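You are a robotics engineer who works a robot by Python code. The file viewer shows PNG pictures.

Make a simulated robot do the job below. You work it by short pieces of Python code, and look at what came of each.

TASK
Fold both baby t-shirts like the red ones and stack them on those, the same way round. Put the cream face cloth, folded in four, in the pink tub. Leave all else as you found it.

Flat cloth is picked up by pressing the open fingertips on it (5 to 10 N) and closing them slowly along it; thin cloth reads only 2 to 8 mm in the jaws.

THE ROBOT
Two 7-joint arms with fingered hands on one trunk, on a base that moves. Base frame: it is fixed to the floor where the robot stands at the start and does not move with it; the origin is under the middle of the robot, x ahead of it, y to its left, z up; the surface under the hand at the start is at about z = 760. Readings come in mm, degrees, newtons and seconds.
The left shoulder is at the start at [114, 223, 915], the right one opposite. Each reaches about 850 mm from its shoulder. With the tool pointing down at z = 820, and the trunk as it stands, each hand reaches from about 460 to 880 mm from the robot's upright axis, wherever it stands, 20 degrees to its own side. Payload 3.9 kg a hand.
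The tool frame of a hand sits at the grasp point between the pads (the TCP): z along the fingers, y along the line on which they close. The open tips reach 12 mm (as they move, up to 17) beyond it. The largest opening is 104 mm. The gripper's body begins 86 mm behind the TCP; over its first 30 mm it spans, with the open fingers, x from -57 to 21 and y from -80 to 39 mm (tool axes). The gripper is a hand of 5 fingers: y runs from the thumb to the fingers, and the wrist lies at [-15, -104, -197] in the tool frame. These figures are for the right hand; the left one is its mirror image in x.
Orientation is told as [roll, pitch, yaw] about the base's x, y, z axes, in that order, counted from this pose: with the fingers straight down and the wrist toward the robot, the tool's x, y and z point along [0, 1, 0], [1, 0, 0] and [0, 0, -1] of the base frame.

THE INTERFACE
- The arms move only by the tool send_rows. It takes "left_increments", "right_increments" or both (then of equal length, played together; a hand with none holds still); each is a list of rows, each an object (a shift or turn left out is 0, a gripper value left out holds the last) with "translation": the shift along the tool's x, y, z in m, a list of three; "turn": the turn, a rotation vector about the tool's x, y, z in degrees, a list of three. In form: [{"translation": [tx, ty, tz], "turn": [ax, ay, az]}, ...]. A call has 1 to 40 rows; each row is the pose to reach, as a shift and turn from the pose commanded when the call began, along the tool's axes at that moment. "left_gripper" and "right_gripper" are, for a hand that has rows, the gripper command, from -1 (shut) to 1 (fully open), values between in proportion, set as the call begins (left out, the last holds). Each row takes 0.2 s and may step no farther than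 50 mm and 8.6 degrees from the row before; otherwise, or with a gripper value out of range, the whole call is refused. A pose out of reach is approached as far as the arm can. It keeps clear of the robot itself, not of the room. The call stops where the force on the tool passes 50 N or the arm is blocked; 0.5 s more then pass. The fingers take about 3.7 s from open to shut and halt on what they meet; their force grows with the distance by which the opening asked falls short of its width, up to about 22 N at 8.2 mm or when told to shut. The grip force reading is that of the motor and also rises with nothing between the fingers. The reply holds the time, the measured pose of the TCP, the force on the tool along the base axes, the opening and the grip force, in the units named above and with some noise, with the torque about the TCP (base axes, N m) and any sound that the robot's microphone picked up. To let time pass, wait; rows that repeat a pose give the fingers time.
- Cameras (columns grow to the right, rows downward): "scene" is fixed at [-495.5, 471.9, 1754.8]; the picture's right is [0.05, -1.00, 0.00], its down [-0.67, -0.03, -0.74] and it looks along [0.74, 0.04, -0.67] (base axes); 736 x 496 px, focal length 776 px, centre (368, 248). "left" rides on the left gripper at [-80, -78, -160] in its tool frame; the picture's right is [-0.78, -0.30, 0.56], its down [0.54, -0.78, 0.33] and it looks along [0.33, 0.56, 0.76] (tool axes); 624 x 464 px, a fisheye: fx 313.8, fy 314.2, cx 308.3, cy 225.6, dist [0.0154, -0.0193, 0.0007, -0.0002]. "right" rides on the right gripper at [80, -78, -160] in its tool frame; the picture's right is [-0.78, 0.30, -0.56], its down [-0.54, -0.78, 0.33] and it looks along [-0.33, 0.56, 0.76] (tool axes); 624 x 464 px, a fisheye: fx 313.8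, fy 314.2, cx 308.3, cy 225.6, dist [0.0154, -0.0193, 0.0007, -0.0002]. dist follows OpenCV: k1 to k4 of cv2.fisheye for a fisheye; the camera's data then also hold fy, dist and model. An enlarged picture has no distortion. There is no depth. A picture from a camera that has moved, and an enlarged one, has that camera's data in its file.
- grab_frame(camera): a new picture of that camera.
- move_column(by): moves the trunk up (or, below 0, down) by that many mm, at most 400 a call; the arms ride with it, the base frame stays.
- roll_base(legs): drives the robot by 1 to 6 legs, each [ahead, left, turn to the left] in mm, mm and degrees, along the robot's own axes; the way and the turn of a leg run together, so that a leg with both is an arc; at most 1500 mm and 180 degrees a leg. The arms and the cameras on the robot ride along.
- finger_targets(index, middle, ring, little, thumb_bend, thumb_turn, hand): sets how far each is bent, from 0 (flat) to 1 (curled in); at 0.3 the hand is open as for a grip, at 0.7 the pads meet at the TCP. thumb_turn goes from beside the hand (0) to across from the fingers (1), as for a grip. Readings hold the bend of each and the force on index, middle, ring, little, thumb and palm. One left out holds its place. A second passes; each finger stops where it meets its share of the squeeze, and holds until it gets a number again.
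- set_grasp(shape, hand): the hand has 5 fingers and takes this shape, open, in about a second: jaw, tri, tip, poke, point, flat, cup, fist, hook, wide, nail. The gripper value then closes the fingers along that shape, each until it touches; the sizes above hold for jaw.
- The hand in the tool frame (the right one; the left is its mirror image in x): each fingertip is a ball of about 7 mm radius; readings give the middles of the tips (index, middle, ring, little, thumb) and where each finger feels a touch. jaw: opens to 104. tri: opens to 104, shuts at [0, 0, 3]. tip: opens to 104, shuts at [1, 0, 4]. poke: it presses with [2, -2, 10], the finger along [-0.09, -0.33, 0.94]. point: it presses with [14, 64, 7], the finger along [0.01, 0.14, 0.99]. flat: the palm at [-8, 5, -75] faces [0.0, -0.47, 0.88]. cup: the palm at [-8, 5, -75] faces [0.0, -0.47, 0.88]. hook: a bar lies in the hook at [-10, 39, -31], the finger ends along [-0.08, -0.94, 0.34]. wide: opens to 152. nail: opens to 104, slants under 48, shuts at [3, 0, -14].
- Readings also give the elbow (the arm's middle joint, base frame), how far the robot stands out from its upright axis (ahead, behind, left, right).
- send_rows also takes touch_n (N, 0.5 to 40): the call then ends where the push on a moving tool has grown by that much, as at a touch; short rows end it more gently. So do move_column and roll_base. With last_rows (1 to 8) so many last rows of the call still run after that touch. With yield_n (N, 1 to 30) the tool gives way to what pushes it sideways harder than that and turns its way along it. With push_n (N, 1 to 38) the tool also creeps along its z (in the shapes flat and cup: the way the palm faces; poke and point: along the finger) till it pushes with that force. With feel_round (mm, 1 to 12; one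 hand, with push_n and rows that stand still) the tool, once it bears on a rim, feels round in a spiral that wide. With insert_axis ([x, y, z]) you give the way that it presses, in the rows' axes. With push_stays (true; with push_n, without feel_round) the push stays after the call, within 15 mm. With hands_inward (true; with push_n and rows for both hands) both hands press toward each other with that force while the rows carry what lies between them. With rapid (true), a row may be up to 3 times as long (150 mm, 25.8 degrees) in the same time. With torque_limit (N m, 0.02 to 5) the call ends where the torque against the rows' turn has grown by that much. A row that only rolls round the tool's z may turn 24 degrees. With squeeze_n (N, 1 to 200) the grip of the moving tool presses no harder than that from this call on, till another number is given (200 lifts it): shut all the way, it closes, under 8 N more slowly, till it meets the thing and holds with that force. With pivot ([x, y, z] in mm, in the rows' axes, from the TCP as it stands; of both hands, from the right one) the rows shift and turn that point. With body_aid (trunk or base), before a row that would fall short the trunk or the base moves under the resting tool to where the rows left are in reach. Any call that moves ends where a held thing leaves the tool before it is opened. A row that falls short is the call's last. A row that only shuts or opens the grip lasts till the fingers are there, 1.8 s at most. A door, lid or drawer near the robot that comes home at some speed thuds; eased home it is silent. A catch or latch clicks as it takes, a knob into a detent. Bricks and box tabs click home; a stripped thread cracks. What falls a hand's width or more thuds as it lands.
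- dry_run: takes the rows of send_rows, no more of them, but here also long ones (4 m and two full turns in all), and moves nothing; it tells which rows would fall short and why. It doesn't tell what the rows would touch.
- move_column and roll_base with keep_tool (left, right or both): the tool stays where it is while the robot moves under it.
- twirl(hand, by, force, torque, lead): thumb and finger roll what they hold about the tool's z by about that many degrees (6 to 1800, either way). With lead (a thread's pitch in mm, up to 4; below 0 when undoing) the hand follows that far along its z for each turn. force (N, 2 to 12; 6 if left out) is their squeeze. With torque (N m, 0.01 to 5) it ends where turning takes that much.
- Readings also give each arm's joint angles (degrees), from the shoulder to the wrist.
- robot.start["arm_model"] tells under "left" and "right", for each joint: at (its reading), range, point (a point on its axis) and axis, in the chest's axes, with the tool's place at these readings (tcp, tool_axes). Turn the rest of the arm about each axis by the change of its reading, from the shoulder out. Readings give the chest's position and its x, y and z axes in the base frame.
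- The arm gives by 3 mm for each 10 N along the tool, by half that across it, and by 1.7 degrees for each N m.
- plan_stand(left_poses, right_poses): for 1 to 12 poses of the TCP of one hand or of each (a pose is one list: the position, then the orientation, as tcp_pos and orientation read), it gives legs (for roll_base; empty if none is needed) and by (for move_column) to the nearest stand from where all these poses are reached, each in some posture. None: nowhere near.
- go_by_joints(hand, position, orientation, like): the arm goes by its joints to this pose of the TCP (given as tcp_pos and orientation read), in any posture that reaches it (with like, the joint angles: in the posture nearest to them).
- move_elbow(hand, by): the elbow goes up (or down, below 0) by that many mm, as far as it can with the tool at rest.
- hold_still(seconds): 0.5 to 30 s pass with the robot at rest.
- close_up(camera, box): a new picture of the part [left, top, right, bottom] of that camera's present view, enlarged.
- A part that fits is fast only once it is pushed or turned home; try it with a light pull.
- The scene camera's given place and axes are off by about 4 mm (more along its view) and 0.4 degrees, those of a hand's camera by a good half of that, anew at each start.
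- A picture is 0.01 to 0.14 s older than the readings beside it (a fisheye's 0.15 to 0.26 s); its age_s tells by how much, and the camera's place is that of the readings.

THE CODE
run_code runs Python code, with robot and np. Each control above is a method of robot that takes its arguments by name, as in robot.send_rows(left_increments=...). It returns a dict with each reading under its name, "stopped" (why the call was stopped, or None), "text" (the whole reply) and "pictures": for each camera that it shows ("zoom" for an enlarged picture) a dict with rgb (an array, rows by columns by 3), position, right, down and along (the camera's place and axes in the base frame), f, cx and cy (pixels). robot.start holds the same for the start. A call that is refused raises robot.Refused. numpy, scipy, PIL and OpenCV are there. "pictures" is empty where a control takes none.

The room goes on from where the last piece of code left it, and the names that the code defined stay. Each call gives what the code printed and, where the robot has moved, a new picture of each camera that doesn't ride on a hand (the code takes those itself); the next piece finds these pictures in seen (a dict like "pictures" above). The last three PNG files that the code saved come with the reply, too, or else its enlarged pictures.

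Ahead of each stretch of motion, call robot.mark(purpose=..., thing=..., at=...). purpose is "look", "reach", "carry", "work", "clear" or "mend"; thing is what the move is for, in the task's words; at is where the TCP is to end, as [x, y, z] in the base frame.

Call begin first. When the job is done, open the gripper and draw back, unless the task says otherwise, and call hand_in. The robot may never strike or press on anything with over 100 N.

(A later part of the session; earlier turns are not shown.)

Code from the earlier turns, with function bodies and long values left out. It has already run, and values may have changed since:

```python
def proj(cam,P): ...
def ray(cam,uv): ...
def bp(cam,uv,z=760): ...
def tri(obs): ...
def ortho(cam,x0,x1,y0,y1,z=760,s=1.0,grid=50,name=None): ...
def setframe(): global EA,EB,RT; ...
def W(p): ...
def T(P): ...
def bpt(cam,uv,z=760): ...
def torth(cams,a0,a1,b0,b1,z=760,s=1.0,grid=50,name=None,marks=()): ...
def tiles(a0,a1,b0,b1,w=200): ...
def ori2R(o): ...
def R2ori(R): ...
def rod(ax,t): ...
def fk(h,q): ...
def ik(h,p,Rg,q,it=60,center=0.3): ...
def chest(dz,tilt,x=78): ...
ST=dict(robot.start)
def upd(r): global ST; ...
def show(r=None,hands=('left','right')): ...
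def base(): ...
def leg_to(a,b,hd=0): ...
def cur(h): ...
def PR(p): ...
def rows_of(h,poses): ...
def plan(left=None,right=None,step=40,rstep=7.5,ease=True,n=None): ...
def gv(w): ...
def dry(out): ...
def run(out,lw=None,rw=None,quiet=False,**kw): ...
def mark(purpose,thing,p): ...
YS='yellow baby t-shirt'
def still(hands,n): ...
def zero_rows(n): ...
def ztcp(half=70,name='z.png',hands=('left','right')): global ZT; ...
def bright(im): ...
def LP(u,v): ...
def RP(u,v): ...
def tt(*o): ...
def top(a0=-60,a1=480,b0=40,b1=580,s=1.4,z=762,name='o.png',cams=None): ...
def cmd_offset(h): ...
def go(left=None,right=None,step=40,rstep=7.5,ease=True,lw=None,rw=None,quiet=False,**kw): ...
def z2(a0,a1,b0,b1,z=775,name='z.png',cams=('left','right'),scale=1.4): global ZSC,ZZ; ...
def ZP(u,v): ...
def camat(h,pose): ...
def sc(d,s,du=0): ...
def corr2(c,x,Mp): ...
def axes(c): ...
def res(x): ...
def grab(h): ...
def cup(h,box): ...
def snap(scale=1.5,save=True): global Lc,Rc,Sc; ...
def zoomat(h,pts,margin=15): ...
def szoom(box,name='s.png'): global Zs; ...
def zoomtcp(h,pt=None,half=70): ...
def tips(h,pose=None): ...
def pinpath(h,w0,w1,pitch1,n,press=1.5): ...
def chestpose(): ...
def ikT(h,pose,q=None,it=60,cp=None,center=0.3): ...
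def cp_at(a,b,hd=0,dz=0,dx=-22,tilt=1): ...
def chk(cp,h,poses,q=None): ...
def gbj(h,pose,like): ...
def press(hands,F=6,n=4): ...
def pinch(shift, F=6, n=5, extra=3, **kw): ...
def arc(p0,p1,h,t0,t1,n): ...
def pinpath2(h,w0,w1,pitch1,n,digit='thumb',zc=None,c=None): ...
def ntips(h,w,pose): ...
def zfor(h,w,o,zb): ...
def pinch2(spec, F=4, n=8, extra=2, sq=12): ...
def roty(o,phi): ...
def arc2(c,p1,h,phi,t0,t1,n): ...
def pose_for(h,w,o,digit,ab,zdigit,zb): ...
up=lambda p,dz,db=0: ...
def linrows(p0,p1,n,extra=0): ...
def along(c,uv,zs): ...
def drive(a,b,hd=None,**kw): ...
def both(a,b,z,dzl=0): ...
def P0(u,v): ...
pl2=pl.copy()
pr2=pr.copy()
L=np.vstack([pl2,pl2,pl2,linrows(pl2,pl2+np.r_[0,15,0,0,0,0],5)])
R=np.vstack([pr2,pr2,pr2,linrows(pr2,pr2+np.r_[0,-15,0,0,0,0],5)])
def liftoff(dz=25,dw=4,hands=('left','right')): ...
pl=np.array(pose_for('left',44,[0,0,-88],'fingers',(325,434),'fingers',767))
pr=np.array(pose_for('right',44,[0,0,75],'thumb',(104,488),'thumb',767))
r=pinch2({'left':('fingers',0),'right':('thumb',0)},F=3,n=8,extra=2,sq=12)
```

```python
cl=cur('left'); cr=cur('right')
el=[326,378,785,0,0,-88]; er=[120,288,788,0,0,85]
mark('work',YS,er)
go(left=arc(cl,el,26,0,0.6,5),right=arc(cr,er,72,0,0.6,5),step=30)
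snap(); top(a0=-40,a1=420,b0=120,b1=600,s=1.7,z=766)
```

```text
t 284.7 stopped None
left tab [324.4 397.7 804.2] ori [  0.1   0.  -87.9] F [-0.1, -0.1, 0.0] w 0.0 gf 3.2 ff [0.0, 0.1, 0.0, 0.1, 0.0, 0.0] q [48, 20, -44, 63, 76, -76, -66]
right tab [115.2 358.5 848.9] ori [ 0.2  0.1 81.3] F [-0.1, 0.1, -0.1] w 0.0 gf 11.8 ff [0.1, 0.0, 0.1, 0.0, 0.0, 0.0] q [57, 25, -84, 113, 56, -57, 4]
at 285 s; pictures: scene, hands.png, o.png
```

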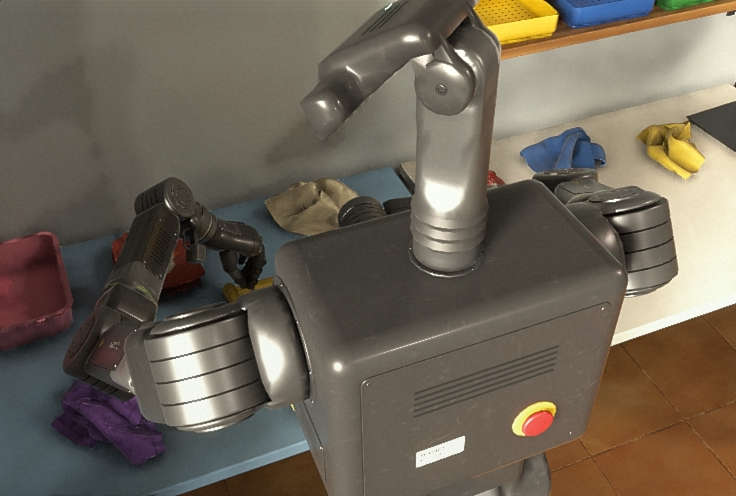

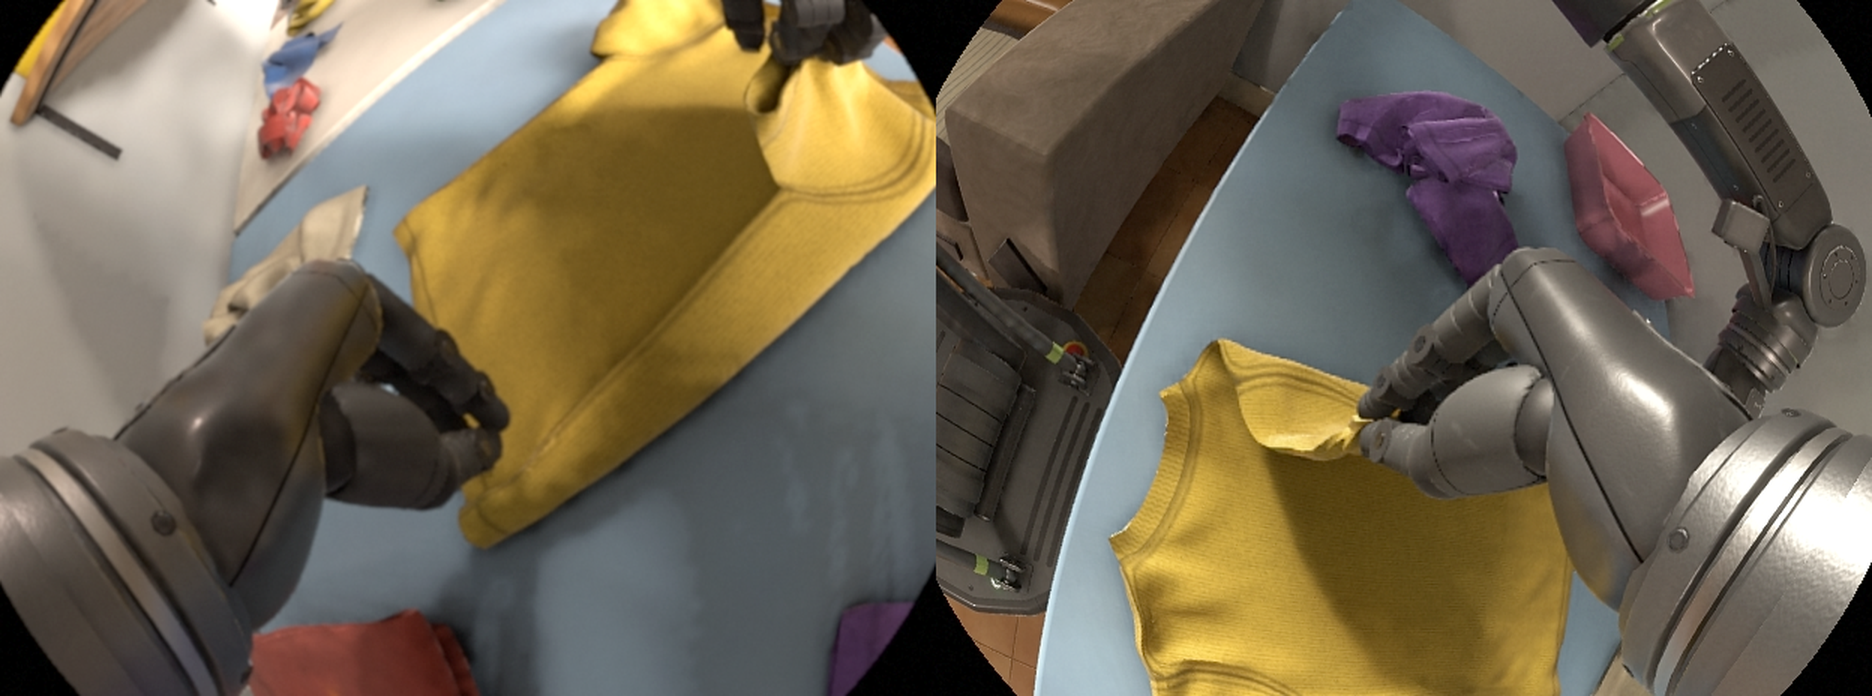

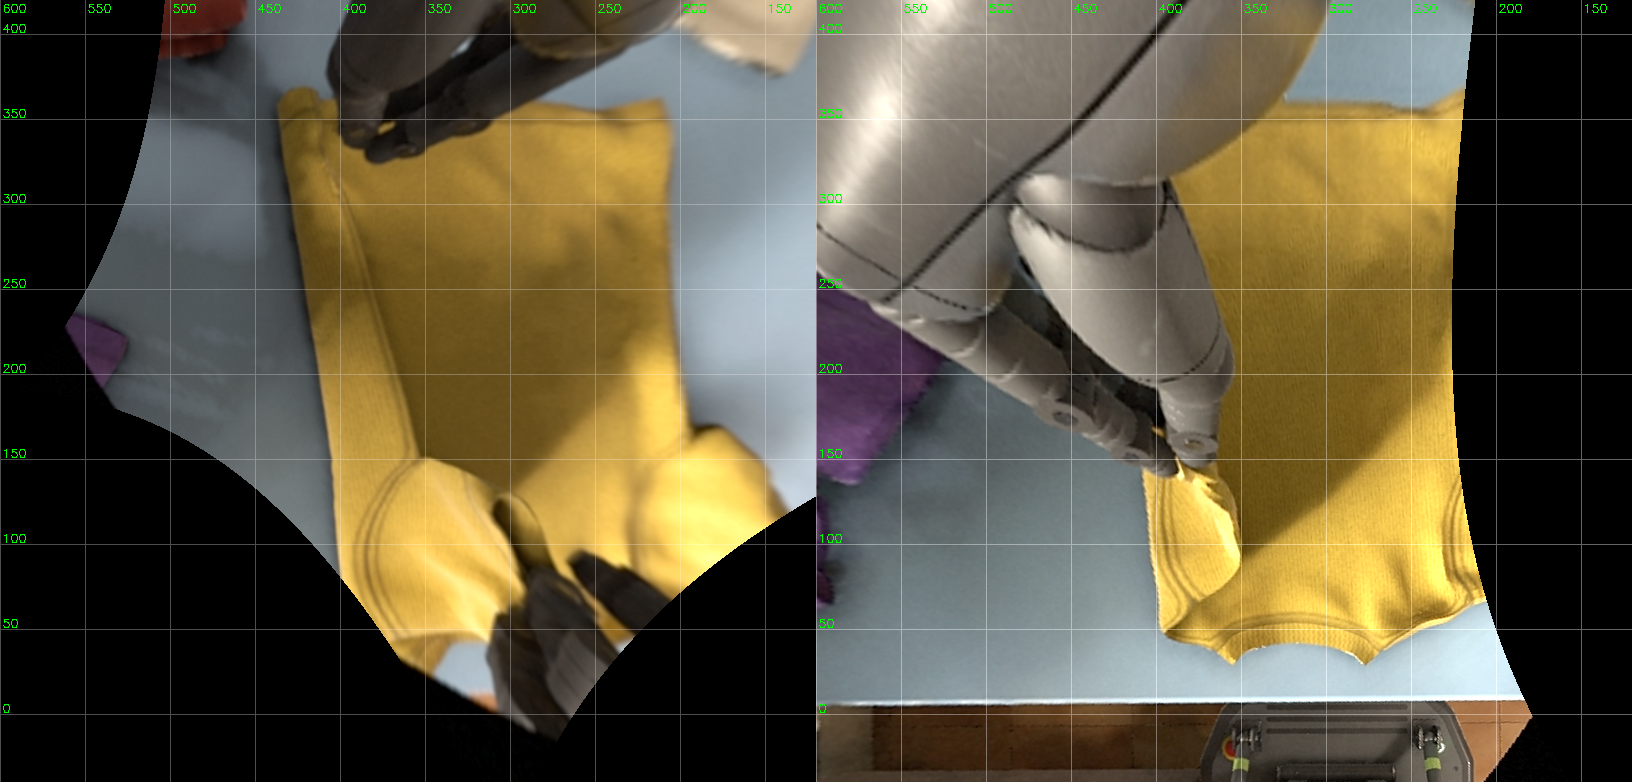

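```python
go(left=[[322,412,822,0,0,-88]],right=arc(cr,er,72,0.6,1,4),step=30,lw=40)
snap(); top(a0=-40,a1=420,b0=120,b1=600,s=1.7,z=770); ztcp(80,hands=('left',))
```

```text
t 287.7 stopped None
left tab [322.6 411.8 821.4] ori [  0.1   0.1 -87.9] F [0.0, -0.7, 0.0] w 40.3 gf 0.1 ff [0.1, 0.0, 0.1, 0.0, 0.0, 0.1] q [49, 22, -43, 66, 77, -78, -65]
right tab [120.4 288.5 787.9] ori [-0.2 -0.2 84.8] F [0.1, -0.1, 0.0] w 0.0 gf 12.2 ff [0.0, 0.1, 0.0, 0.0, 0.0, 0.0] q [52, 36, -86, 110, 62, -46, -14]
at 288 s; pictures: scene, hands.png, o.png, z.png
```

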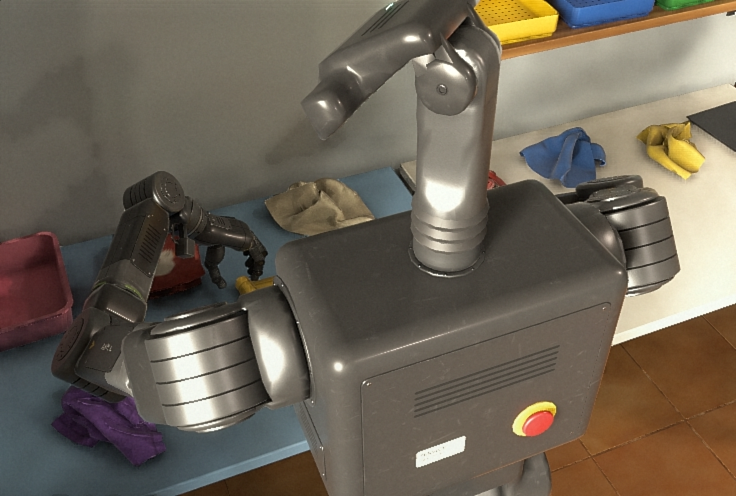

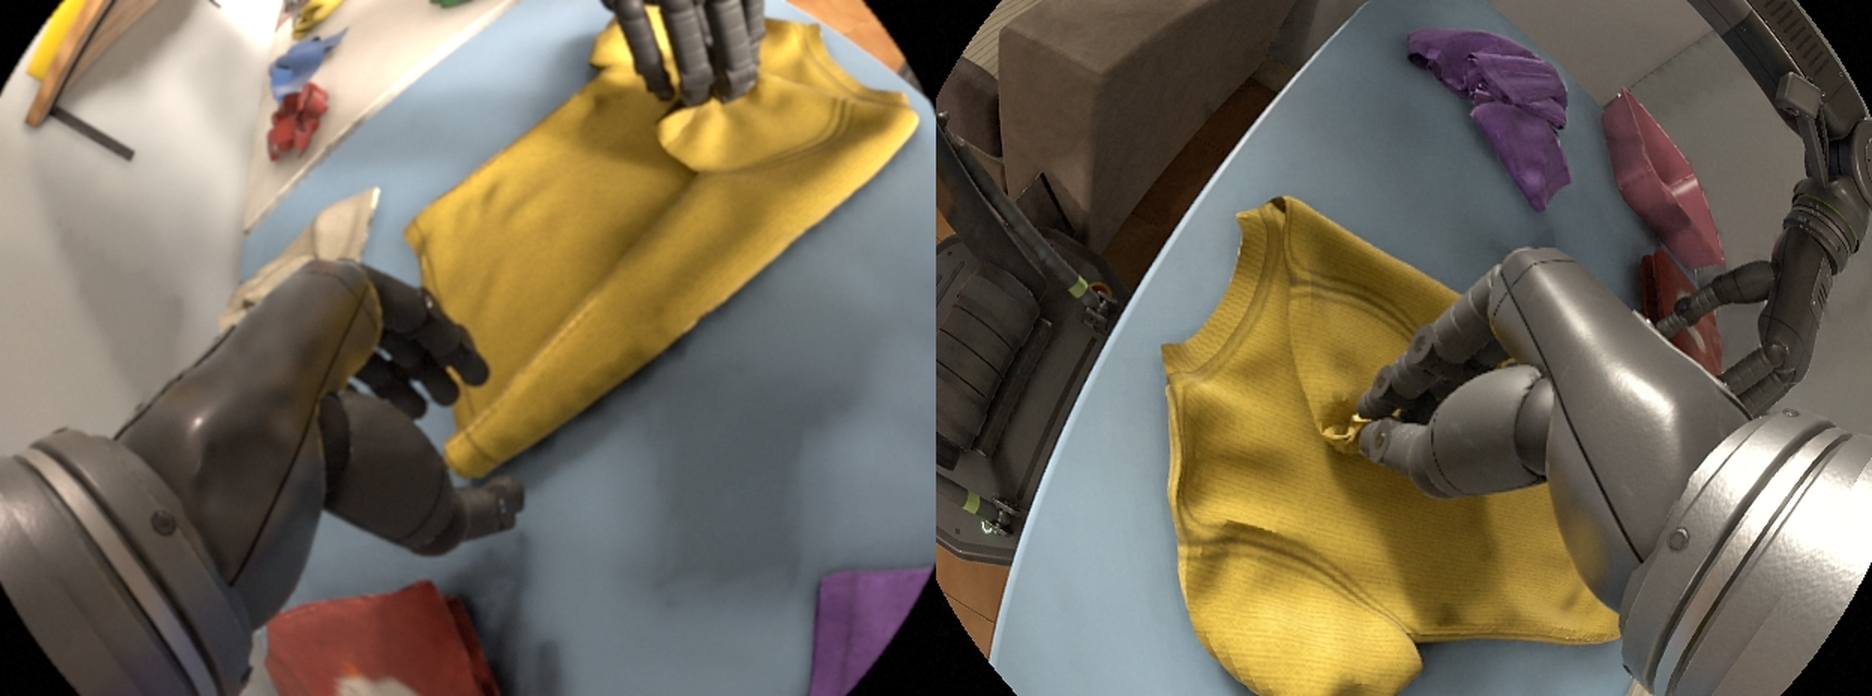

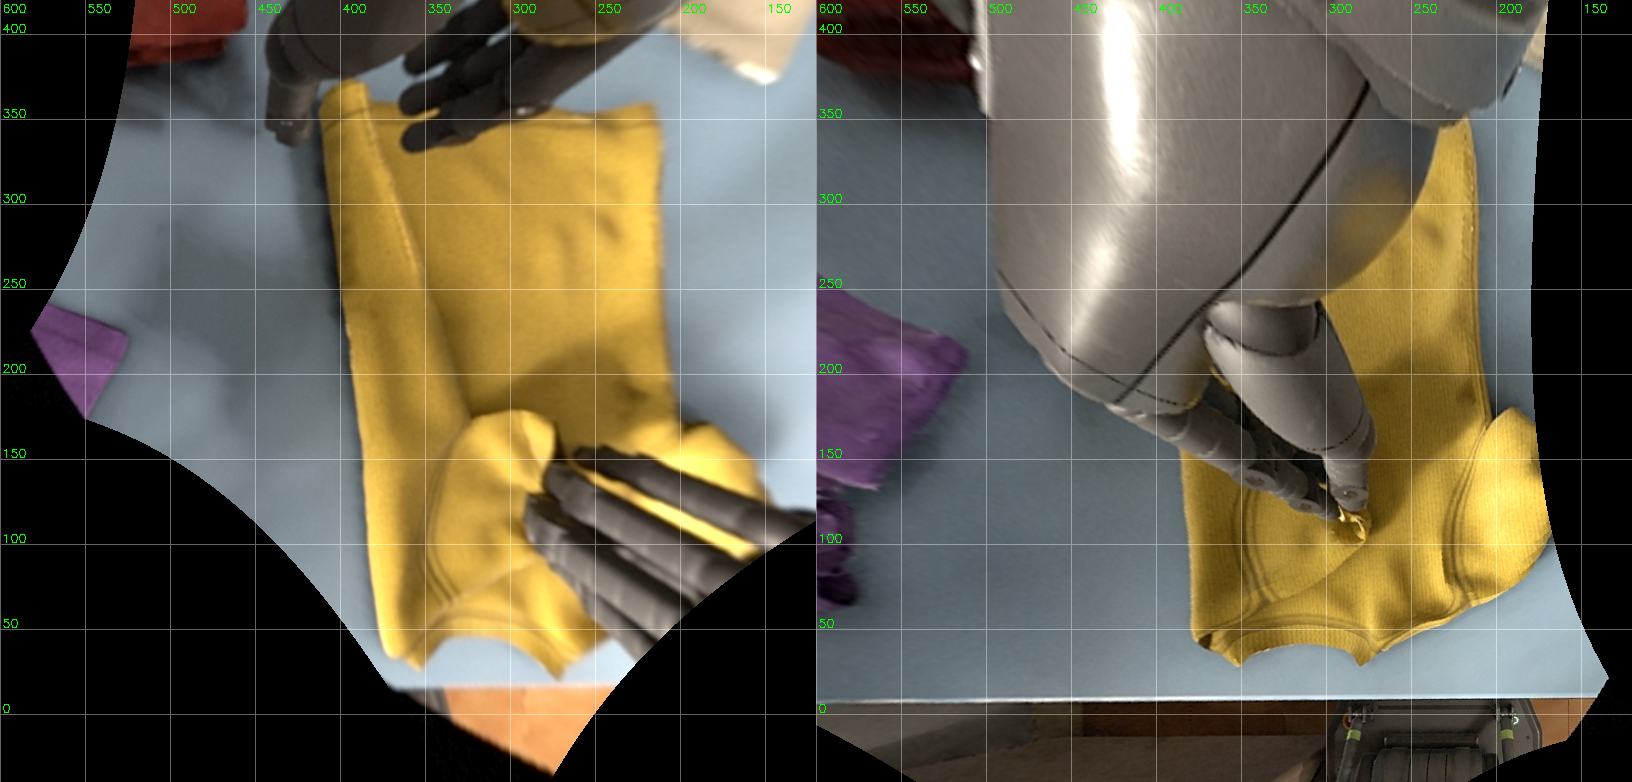

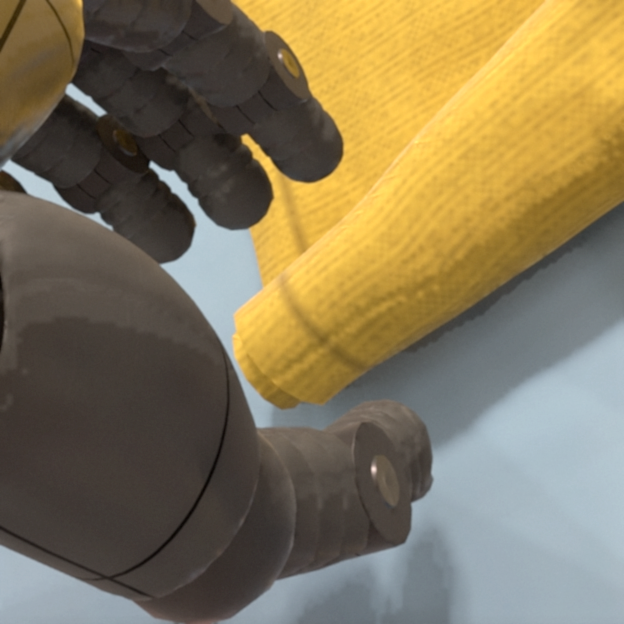

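```python
cr=cur('right')
mark('clear',YS,cr+np.r_[0,-30,40,0,0,0])
run({'right':np.vstack([linrows(cr,cr+np.r_[0,-26,2,0,0,0],4),cr+np.r_[0,-30,18,0,0,0],cr+np.r_[0,-34,45,0,0,0]])},rw=34,quiet=True)
pr=np.array(pose_for('right',44,[0,0,92],'fingers',(325,240),'fingers',768))
mark('reach',YS,pr)
go(left=[[270,400,880,0,0,-80],[200,370,900,0,0,-80]],right=[[200,215,860,0,0,88],up(pr,70)],lw=48,rw=48)
snap(); top(a0=-40,a1=420,b0=80,b1=560,s=1.7,z=768)
```

```text
t 291.4 stopped None
left tab [199.7 369.6 900.1] ori [  0.1   0.1 -80. ] F [-0.2, -0.1, -0.2] w 46.8 gf 0.1 ff [0.0, 0.0, 0.0, 0.0, 0.0, 0.0] q [39, 32, -42, 109, 69, -80, -27]
right tab [323.5 210.8 849. ] ori [-0.   0.1 92.1] F [0.2, 0.0, 0.0] w 46.4 gf 0.1 ff [0.0, 0.0, 0.0, 0.1, 0.0, 0.0] q [67, 27, -76, 66, 103, -64, -65]
at 291 s; pictures: scene, hands.png, o.png
```

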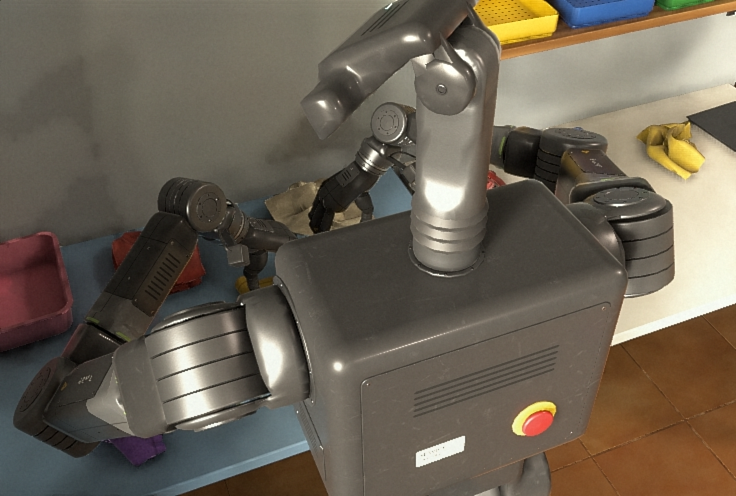

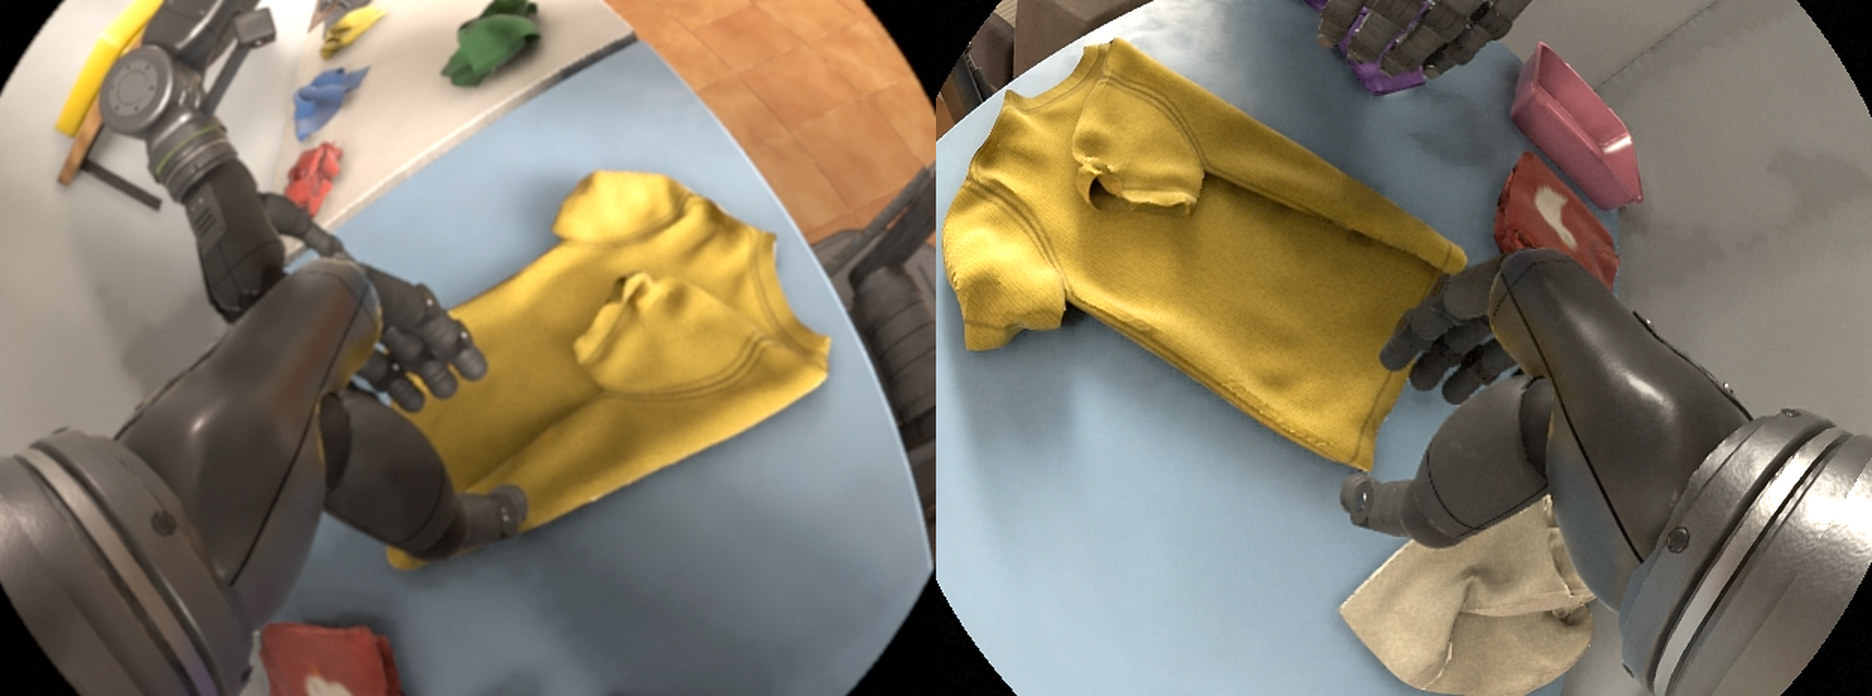

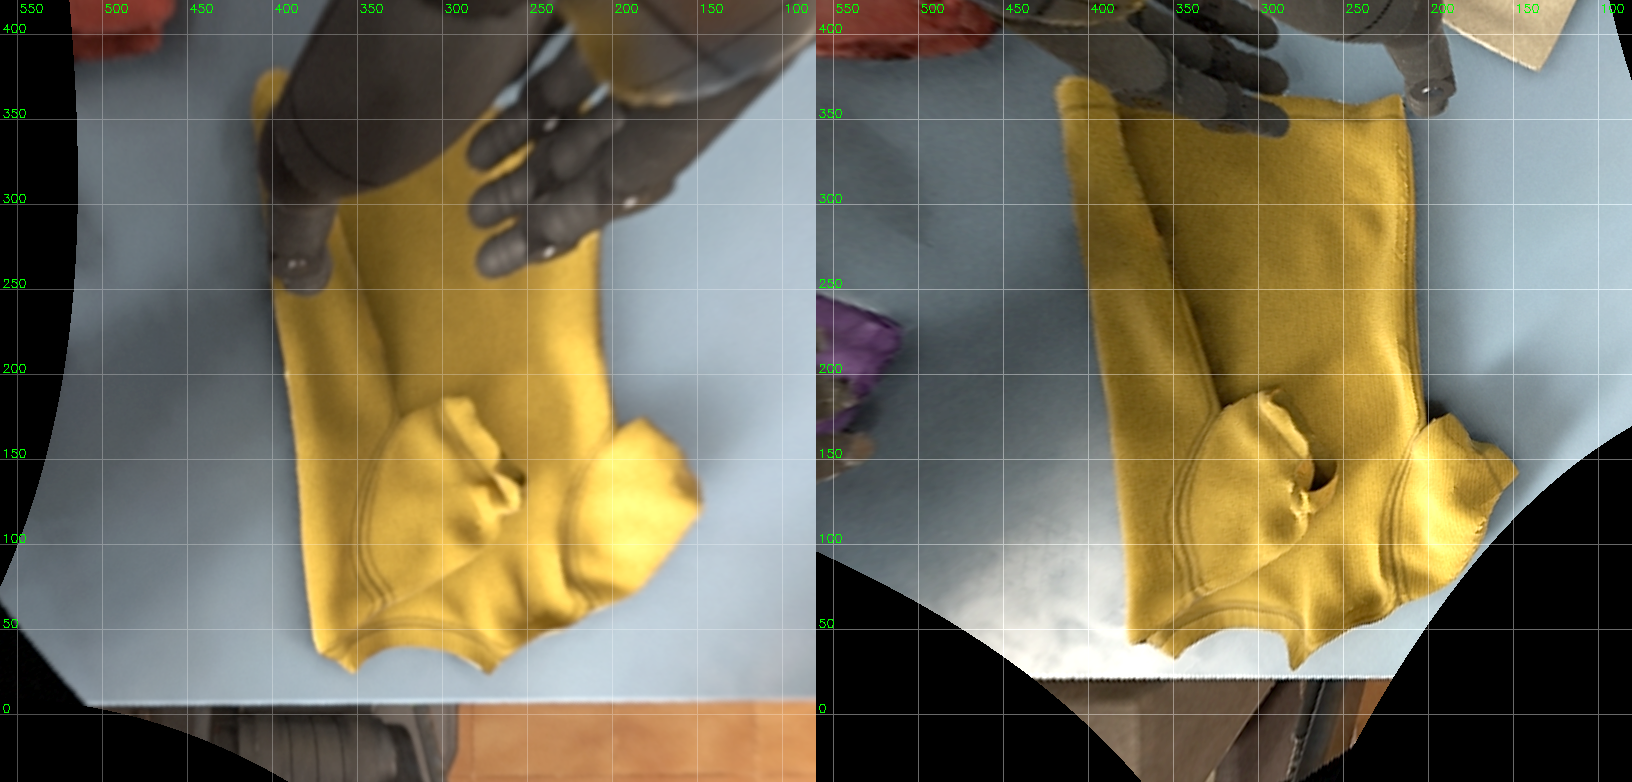

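```python
z2(40,200,130,260,z=775)
```

```text
at 291 s; pictures: z.png
```

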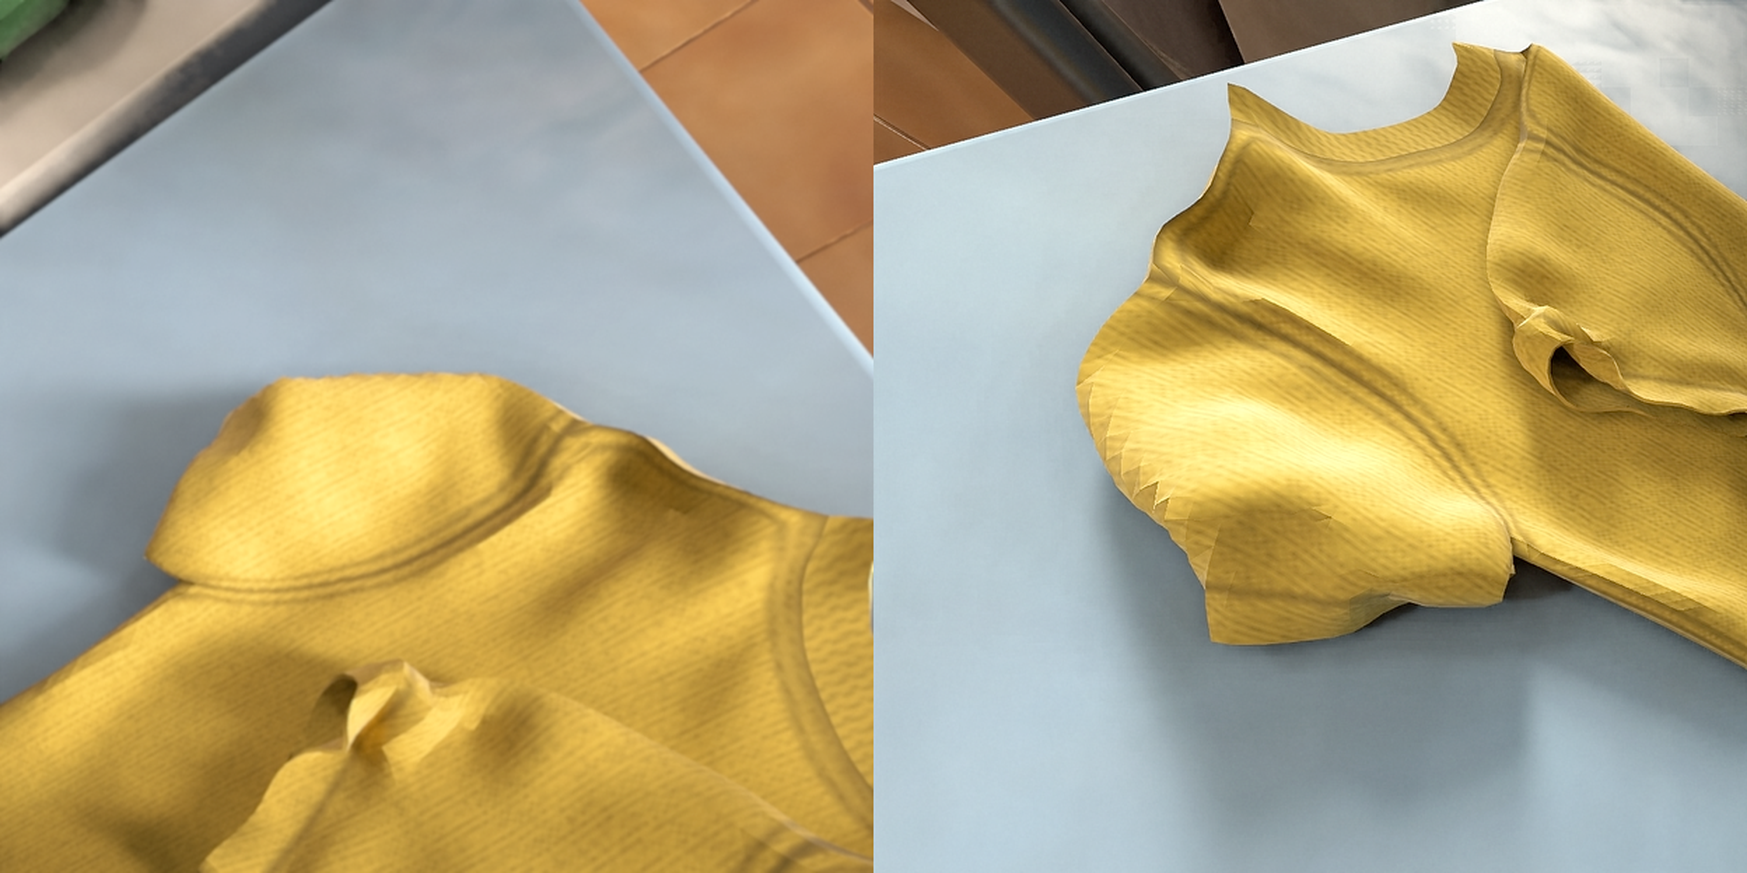

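```python
tt(ZP(146,555),ZP(1503,600)); tt(ZP(228,413),ZP(1211,642)); tt(ZP(500,377),ZP(1080,365)); tt(ZP(182,582),ZP(1513,540)); tt(ZP(578,420),ZP(1155,270))
print(along(*ZP(1211,642),[762,770,780,790]))
print(along(*ZP(1370,620),[762,770,780,790]))
```

```text
[176. 186. 770.] [2.6 2.6]
[139. 146. 763.] [1.3 1.3]
[ 73. 188. 766.] [2.2 2.2]
[167. 203. 772.] [1.6 1.6]
[ 64. 216. 771.] [2.4 2.4]
[[139.0, 147.0, 762.0], [143.0, 146.0, 770.0], [148.0, 146.0, 780.0], [152.0, 145.0, 790.0]]
[[158.0, 168.0, 762.0], [161.0, 167.0, 770.0], [164.0, 165.0, 780.0], [168.0, 164.0, 790.0]]
at 291 s; pictures: none, as the robot has not moved
```

```python
pr=np.array(pose_for('right',46,[0,-3,92],'fingers',(325,253),'fingers',769))
pl=np.array(pose_for('left',48,[0,3,-64],'thumb',(121,178),'thumb',769))
print(pl.round(),ntips('left',48,pl).round()); print(pr.round(),ntips('right',46,pr).round())
L=[[140,240,860,0,0,-72],up(pl,35),pl]; R=[up(pr,55),up(pr,30),pr]
print(dry(plan(left=L,right=R)))
mark('reach',YS,pl)
go(left=L,right=R,lw=48,rw=46)
r=press(['left','right'],F=5,n=4); show(r)
snap(); ztcp(70)
```

```text
[135. 150. 777.   0.   3. -64.] [[143. 119. 772.]
 [158. 127. 772.]
 [174. 133. 775.]
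 [188. 138. 788.]
 [121. 178. 776.]]
[324. 223. 778.   0.  -3.  92.] [[317. 253. 776.]
 [333. 253. 776.]
 [350. 255. 780.]
 [365. 256. 792.]
 [325. 192. 774.]]
every row is in reach
left fingertips at the last pose, as now bent (base frame): [[419.0, 412.0, 772.0], [430.0, 425.0, 772.0], [441.0, 438.0, 776.0], [452.0, 448.0, 788.0], [374.0, 456.0, 776.0]]
right fingertips at the last pose, as now bent (base frame): [[520.0, 607.0, 776.0], [535.0, 614.0, 776.0], [550.0, 622.0, 780.0], [563.0, 629.0, 792.0], [553.0, 553.0, 773.0]]
t 294.7 stopped None
left tab [135.7 149.1 778.4] ori [ -0.2   2.8 -64.1] F [0.0, -0.5, 0.0] w 46.8 gf 0.0 ff [0.0, 0.1, 0.0, 0.0, 0.0, 0.0] q [31, 2, -64, 93, 26, -70, 3]
right tab [323.9 222.9 778.3] ori [-0.  -3.  91.6] F [0.0, -0.1, 0.0] w 46.1 gf 0.0 ff [0.0, 0.0, 0.1, 0.1, 0.0, 0.0] q [60, 22, -74, 54, 104, -60, -75]
t 296.0 stopped None
left tab [135.4 149.5 773.1] ori [ -0.1   2.4 -64. ] F [0.9, 0.9, 5.1] w 47.2 gf 0.1 ff [4.1, 0.2, 0.0, 0.1, 0.0, 0.1] q [30, 2, -64, 92, 26, -68, 3]
right tab [323.7 224.  773.1] ori [-0.1 -2.8 91.6] F [-0.4, -1.4, 5.8] w 46.8 gf 0.1 ff [0.0, 0.0, 0.0, 0.0, 5.9, 0.0] q [59, 21, -73, 53, 104, -60, -76]
at 296 s; pictures: scene, hands.png, z.png
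```

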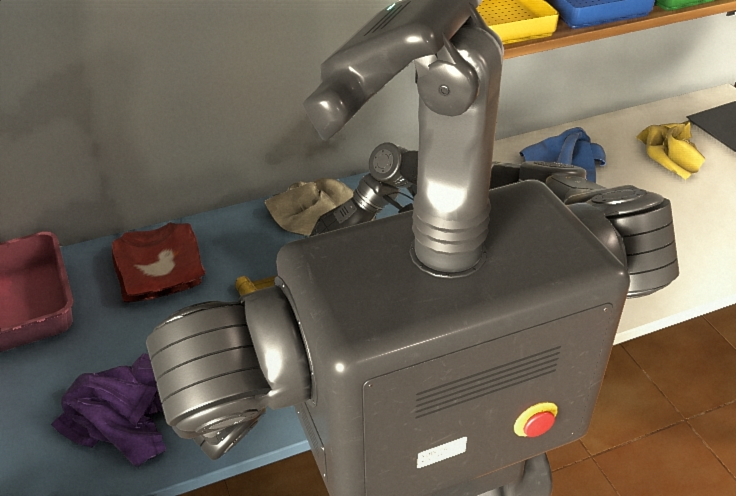

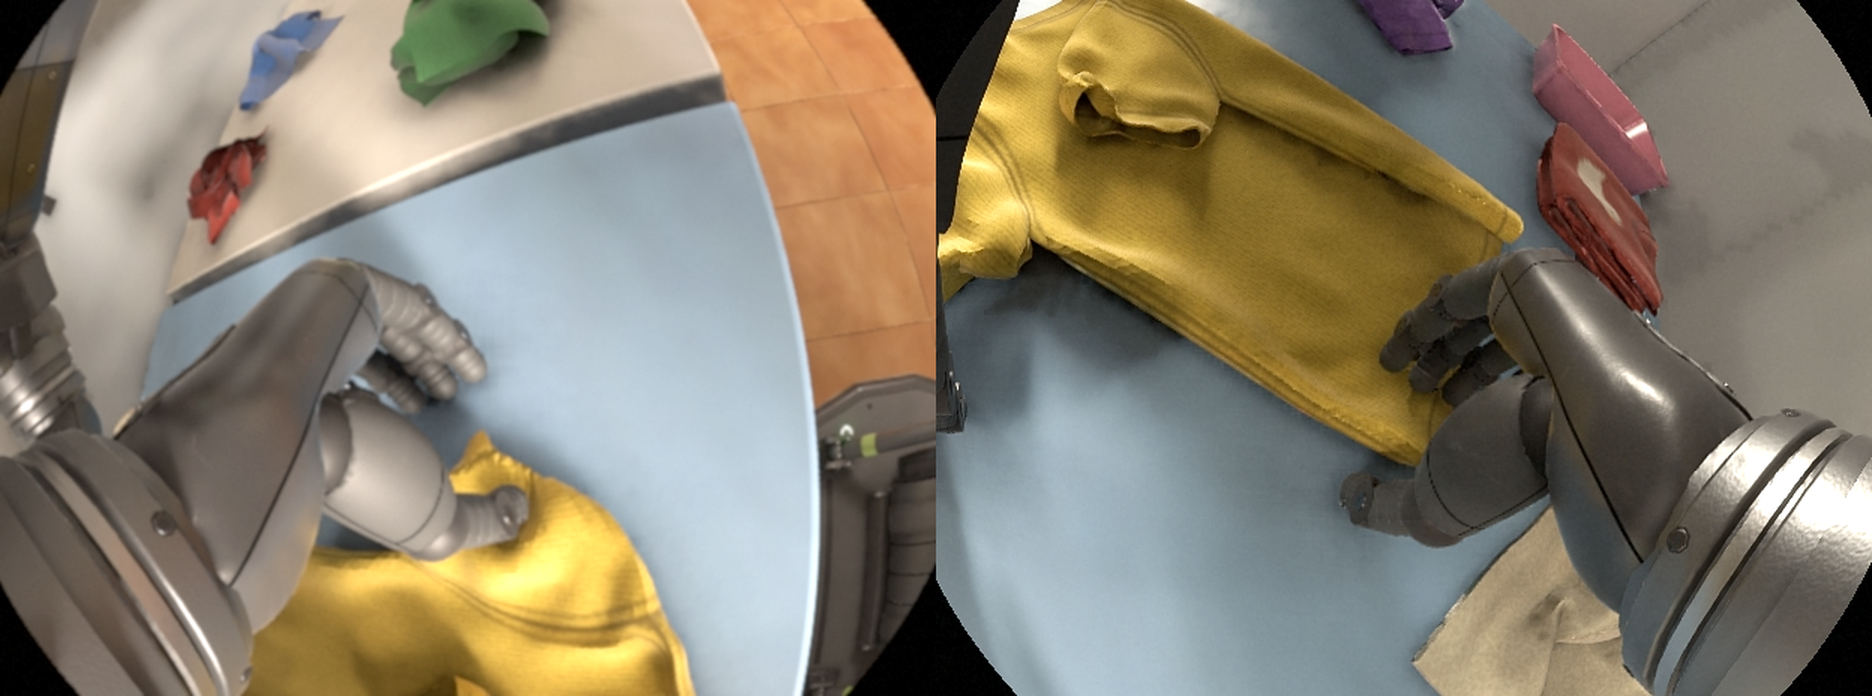

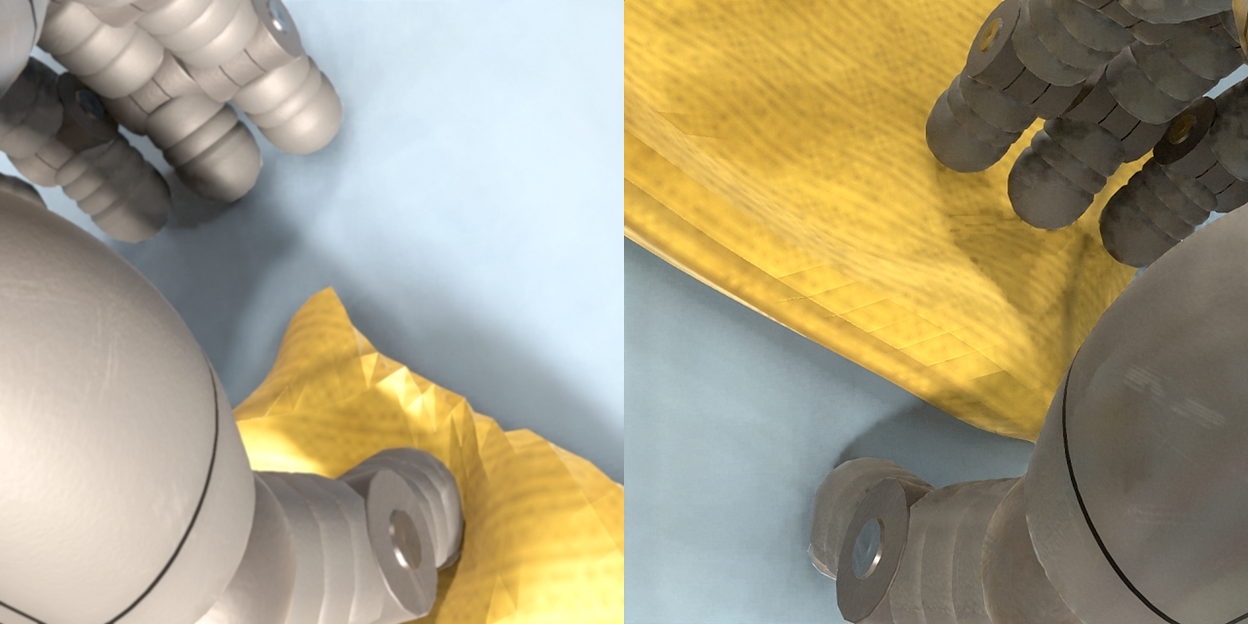

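```python
print(cur('left').round(1),cur('right').round(1))
r=pinch2({'left':('thumb',0),'right':('fingers',0)},F=4,n=8,extra=2,sq=14)
snap(); ztcp(60)
```

```text
[ 1.354e+02  1.495e+02  7.731e+02 -1.000e-01  2.400e+00 -6.400e+01] [ 3.237e+02  2.240e+02  7.731e+02 -1.000e-01 -2.800e+00  9.160e+01]
t 298.6 stopped None
left tab [125.7 168.7 773.7] ori [ -0.1   0.7 -64. ] F [-0.2, -1.1, 6.3] w 0.0 gf 13.8 ff [0.0, 0.9, 0.0, 0.0, 0.0, 0.1] q [28, 6, -63, 98, 26, -67, 3]
right tab [322.2 252.4 772.8] ori [-0.1 -0.5 91.7] F [0.2, -0.7, 4.1] w 0.0 gf 14.3 ff [0.0, 0.0, 0.0, 0.0, 0.5, 0.1] q [60, 18, -75, 53, 100, -59, -71]
at 299 s; pictures: scene, hands.png, z.png
```

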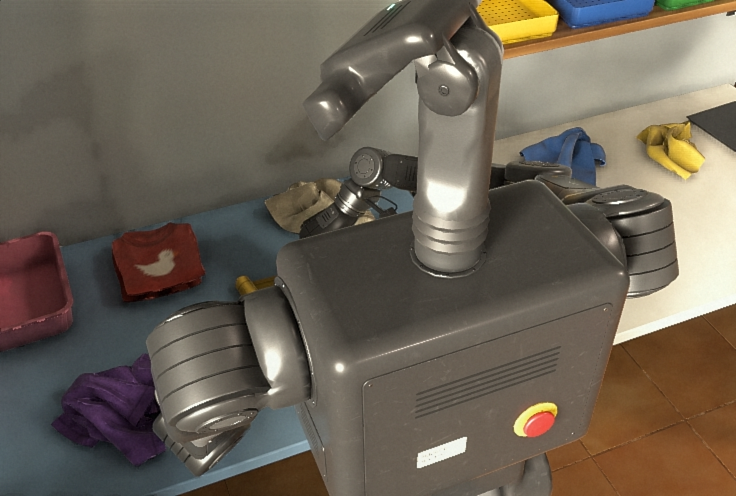

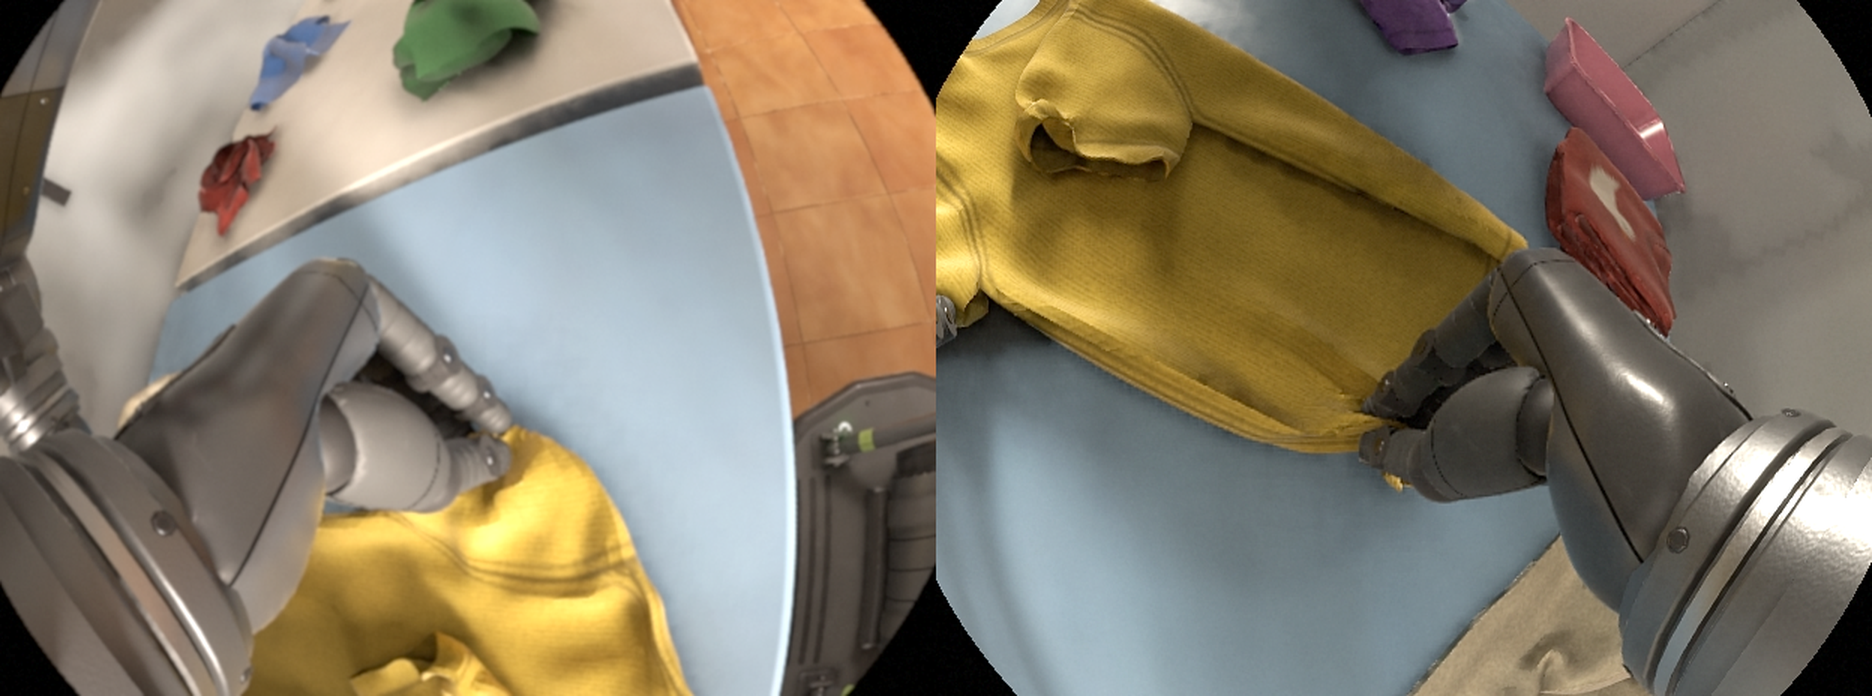

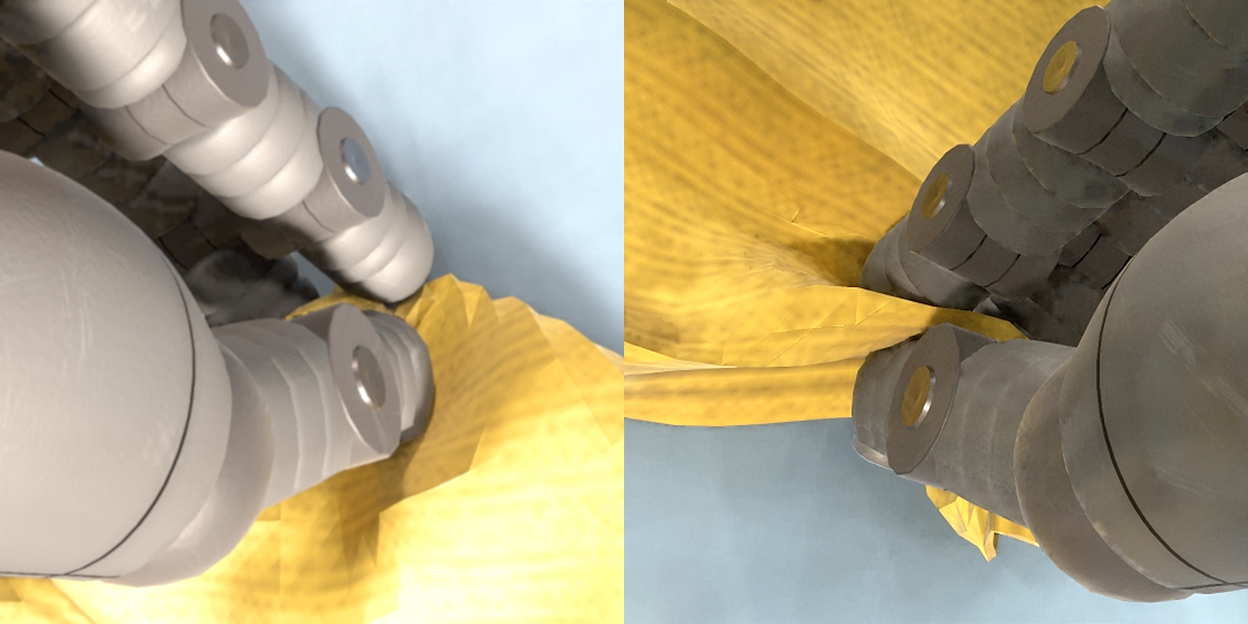

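```python
cl=cur('left'); cr=cur('right')
el=[112,326,796,0,0,-92]; er=[319,296,786,0,0,94]
mark('work',YS,el)
go(left=arc(cl,el,60,0,0.8,7),right=arc(cr,er,22,0,0.8,7),step=28)
snap(); top(a0=-40,a1=420,b0=80,b1=560,s=1.7,z=770)
```

```text
t 301.5 stopped None
left tab [112.4 311.  825.4] ori [  0.1  -0.2 -88.8] F [-0.1, -0.4, -0.1] w 0.0 gf 14.0 ff [0.0, 0.0, 0.0, 0.1, 0.0, 0.1] q [32, 30, -56, 114, 60, -70, -27]
right tab [319.6 290.5 796. ] ori [ 0.2  0.  93.9] F [-0.1, 0.0, 0.1] w 0.0 gf 13.4 ff [0.0, 0.0, 0.1, 0.0, 0.1, 0.0] q [63, 14, -76, 54, 98, -61, -67]
at 302 s; pictures: scene, hands.png, o.png
```

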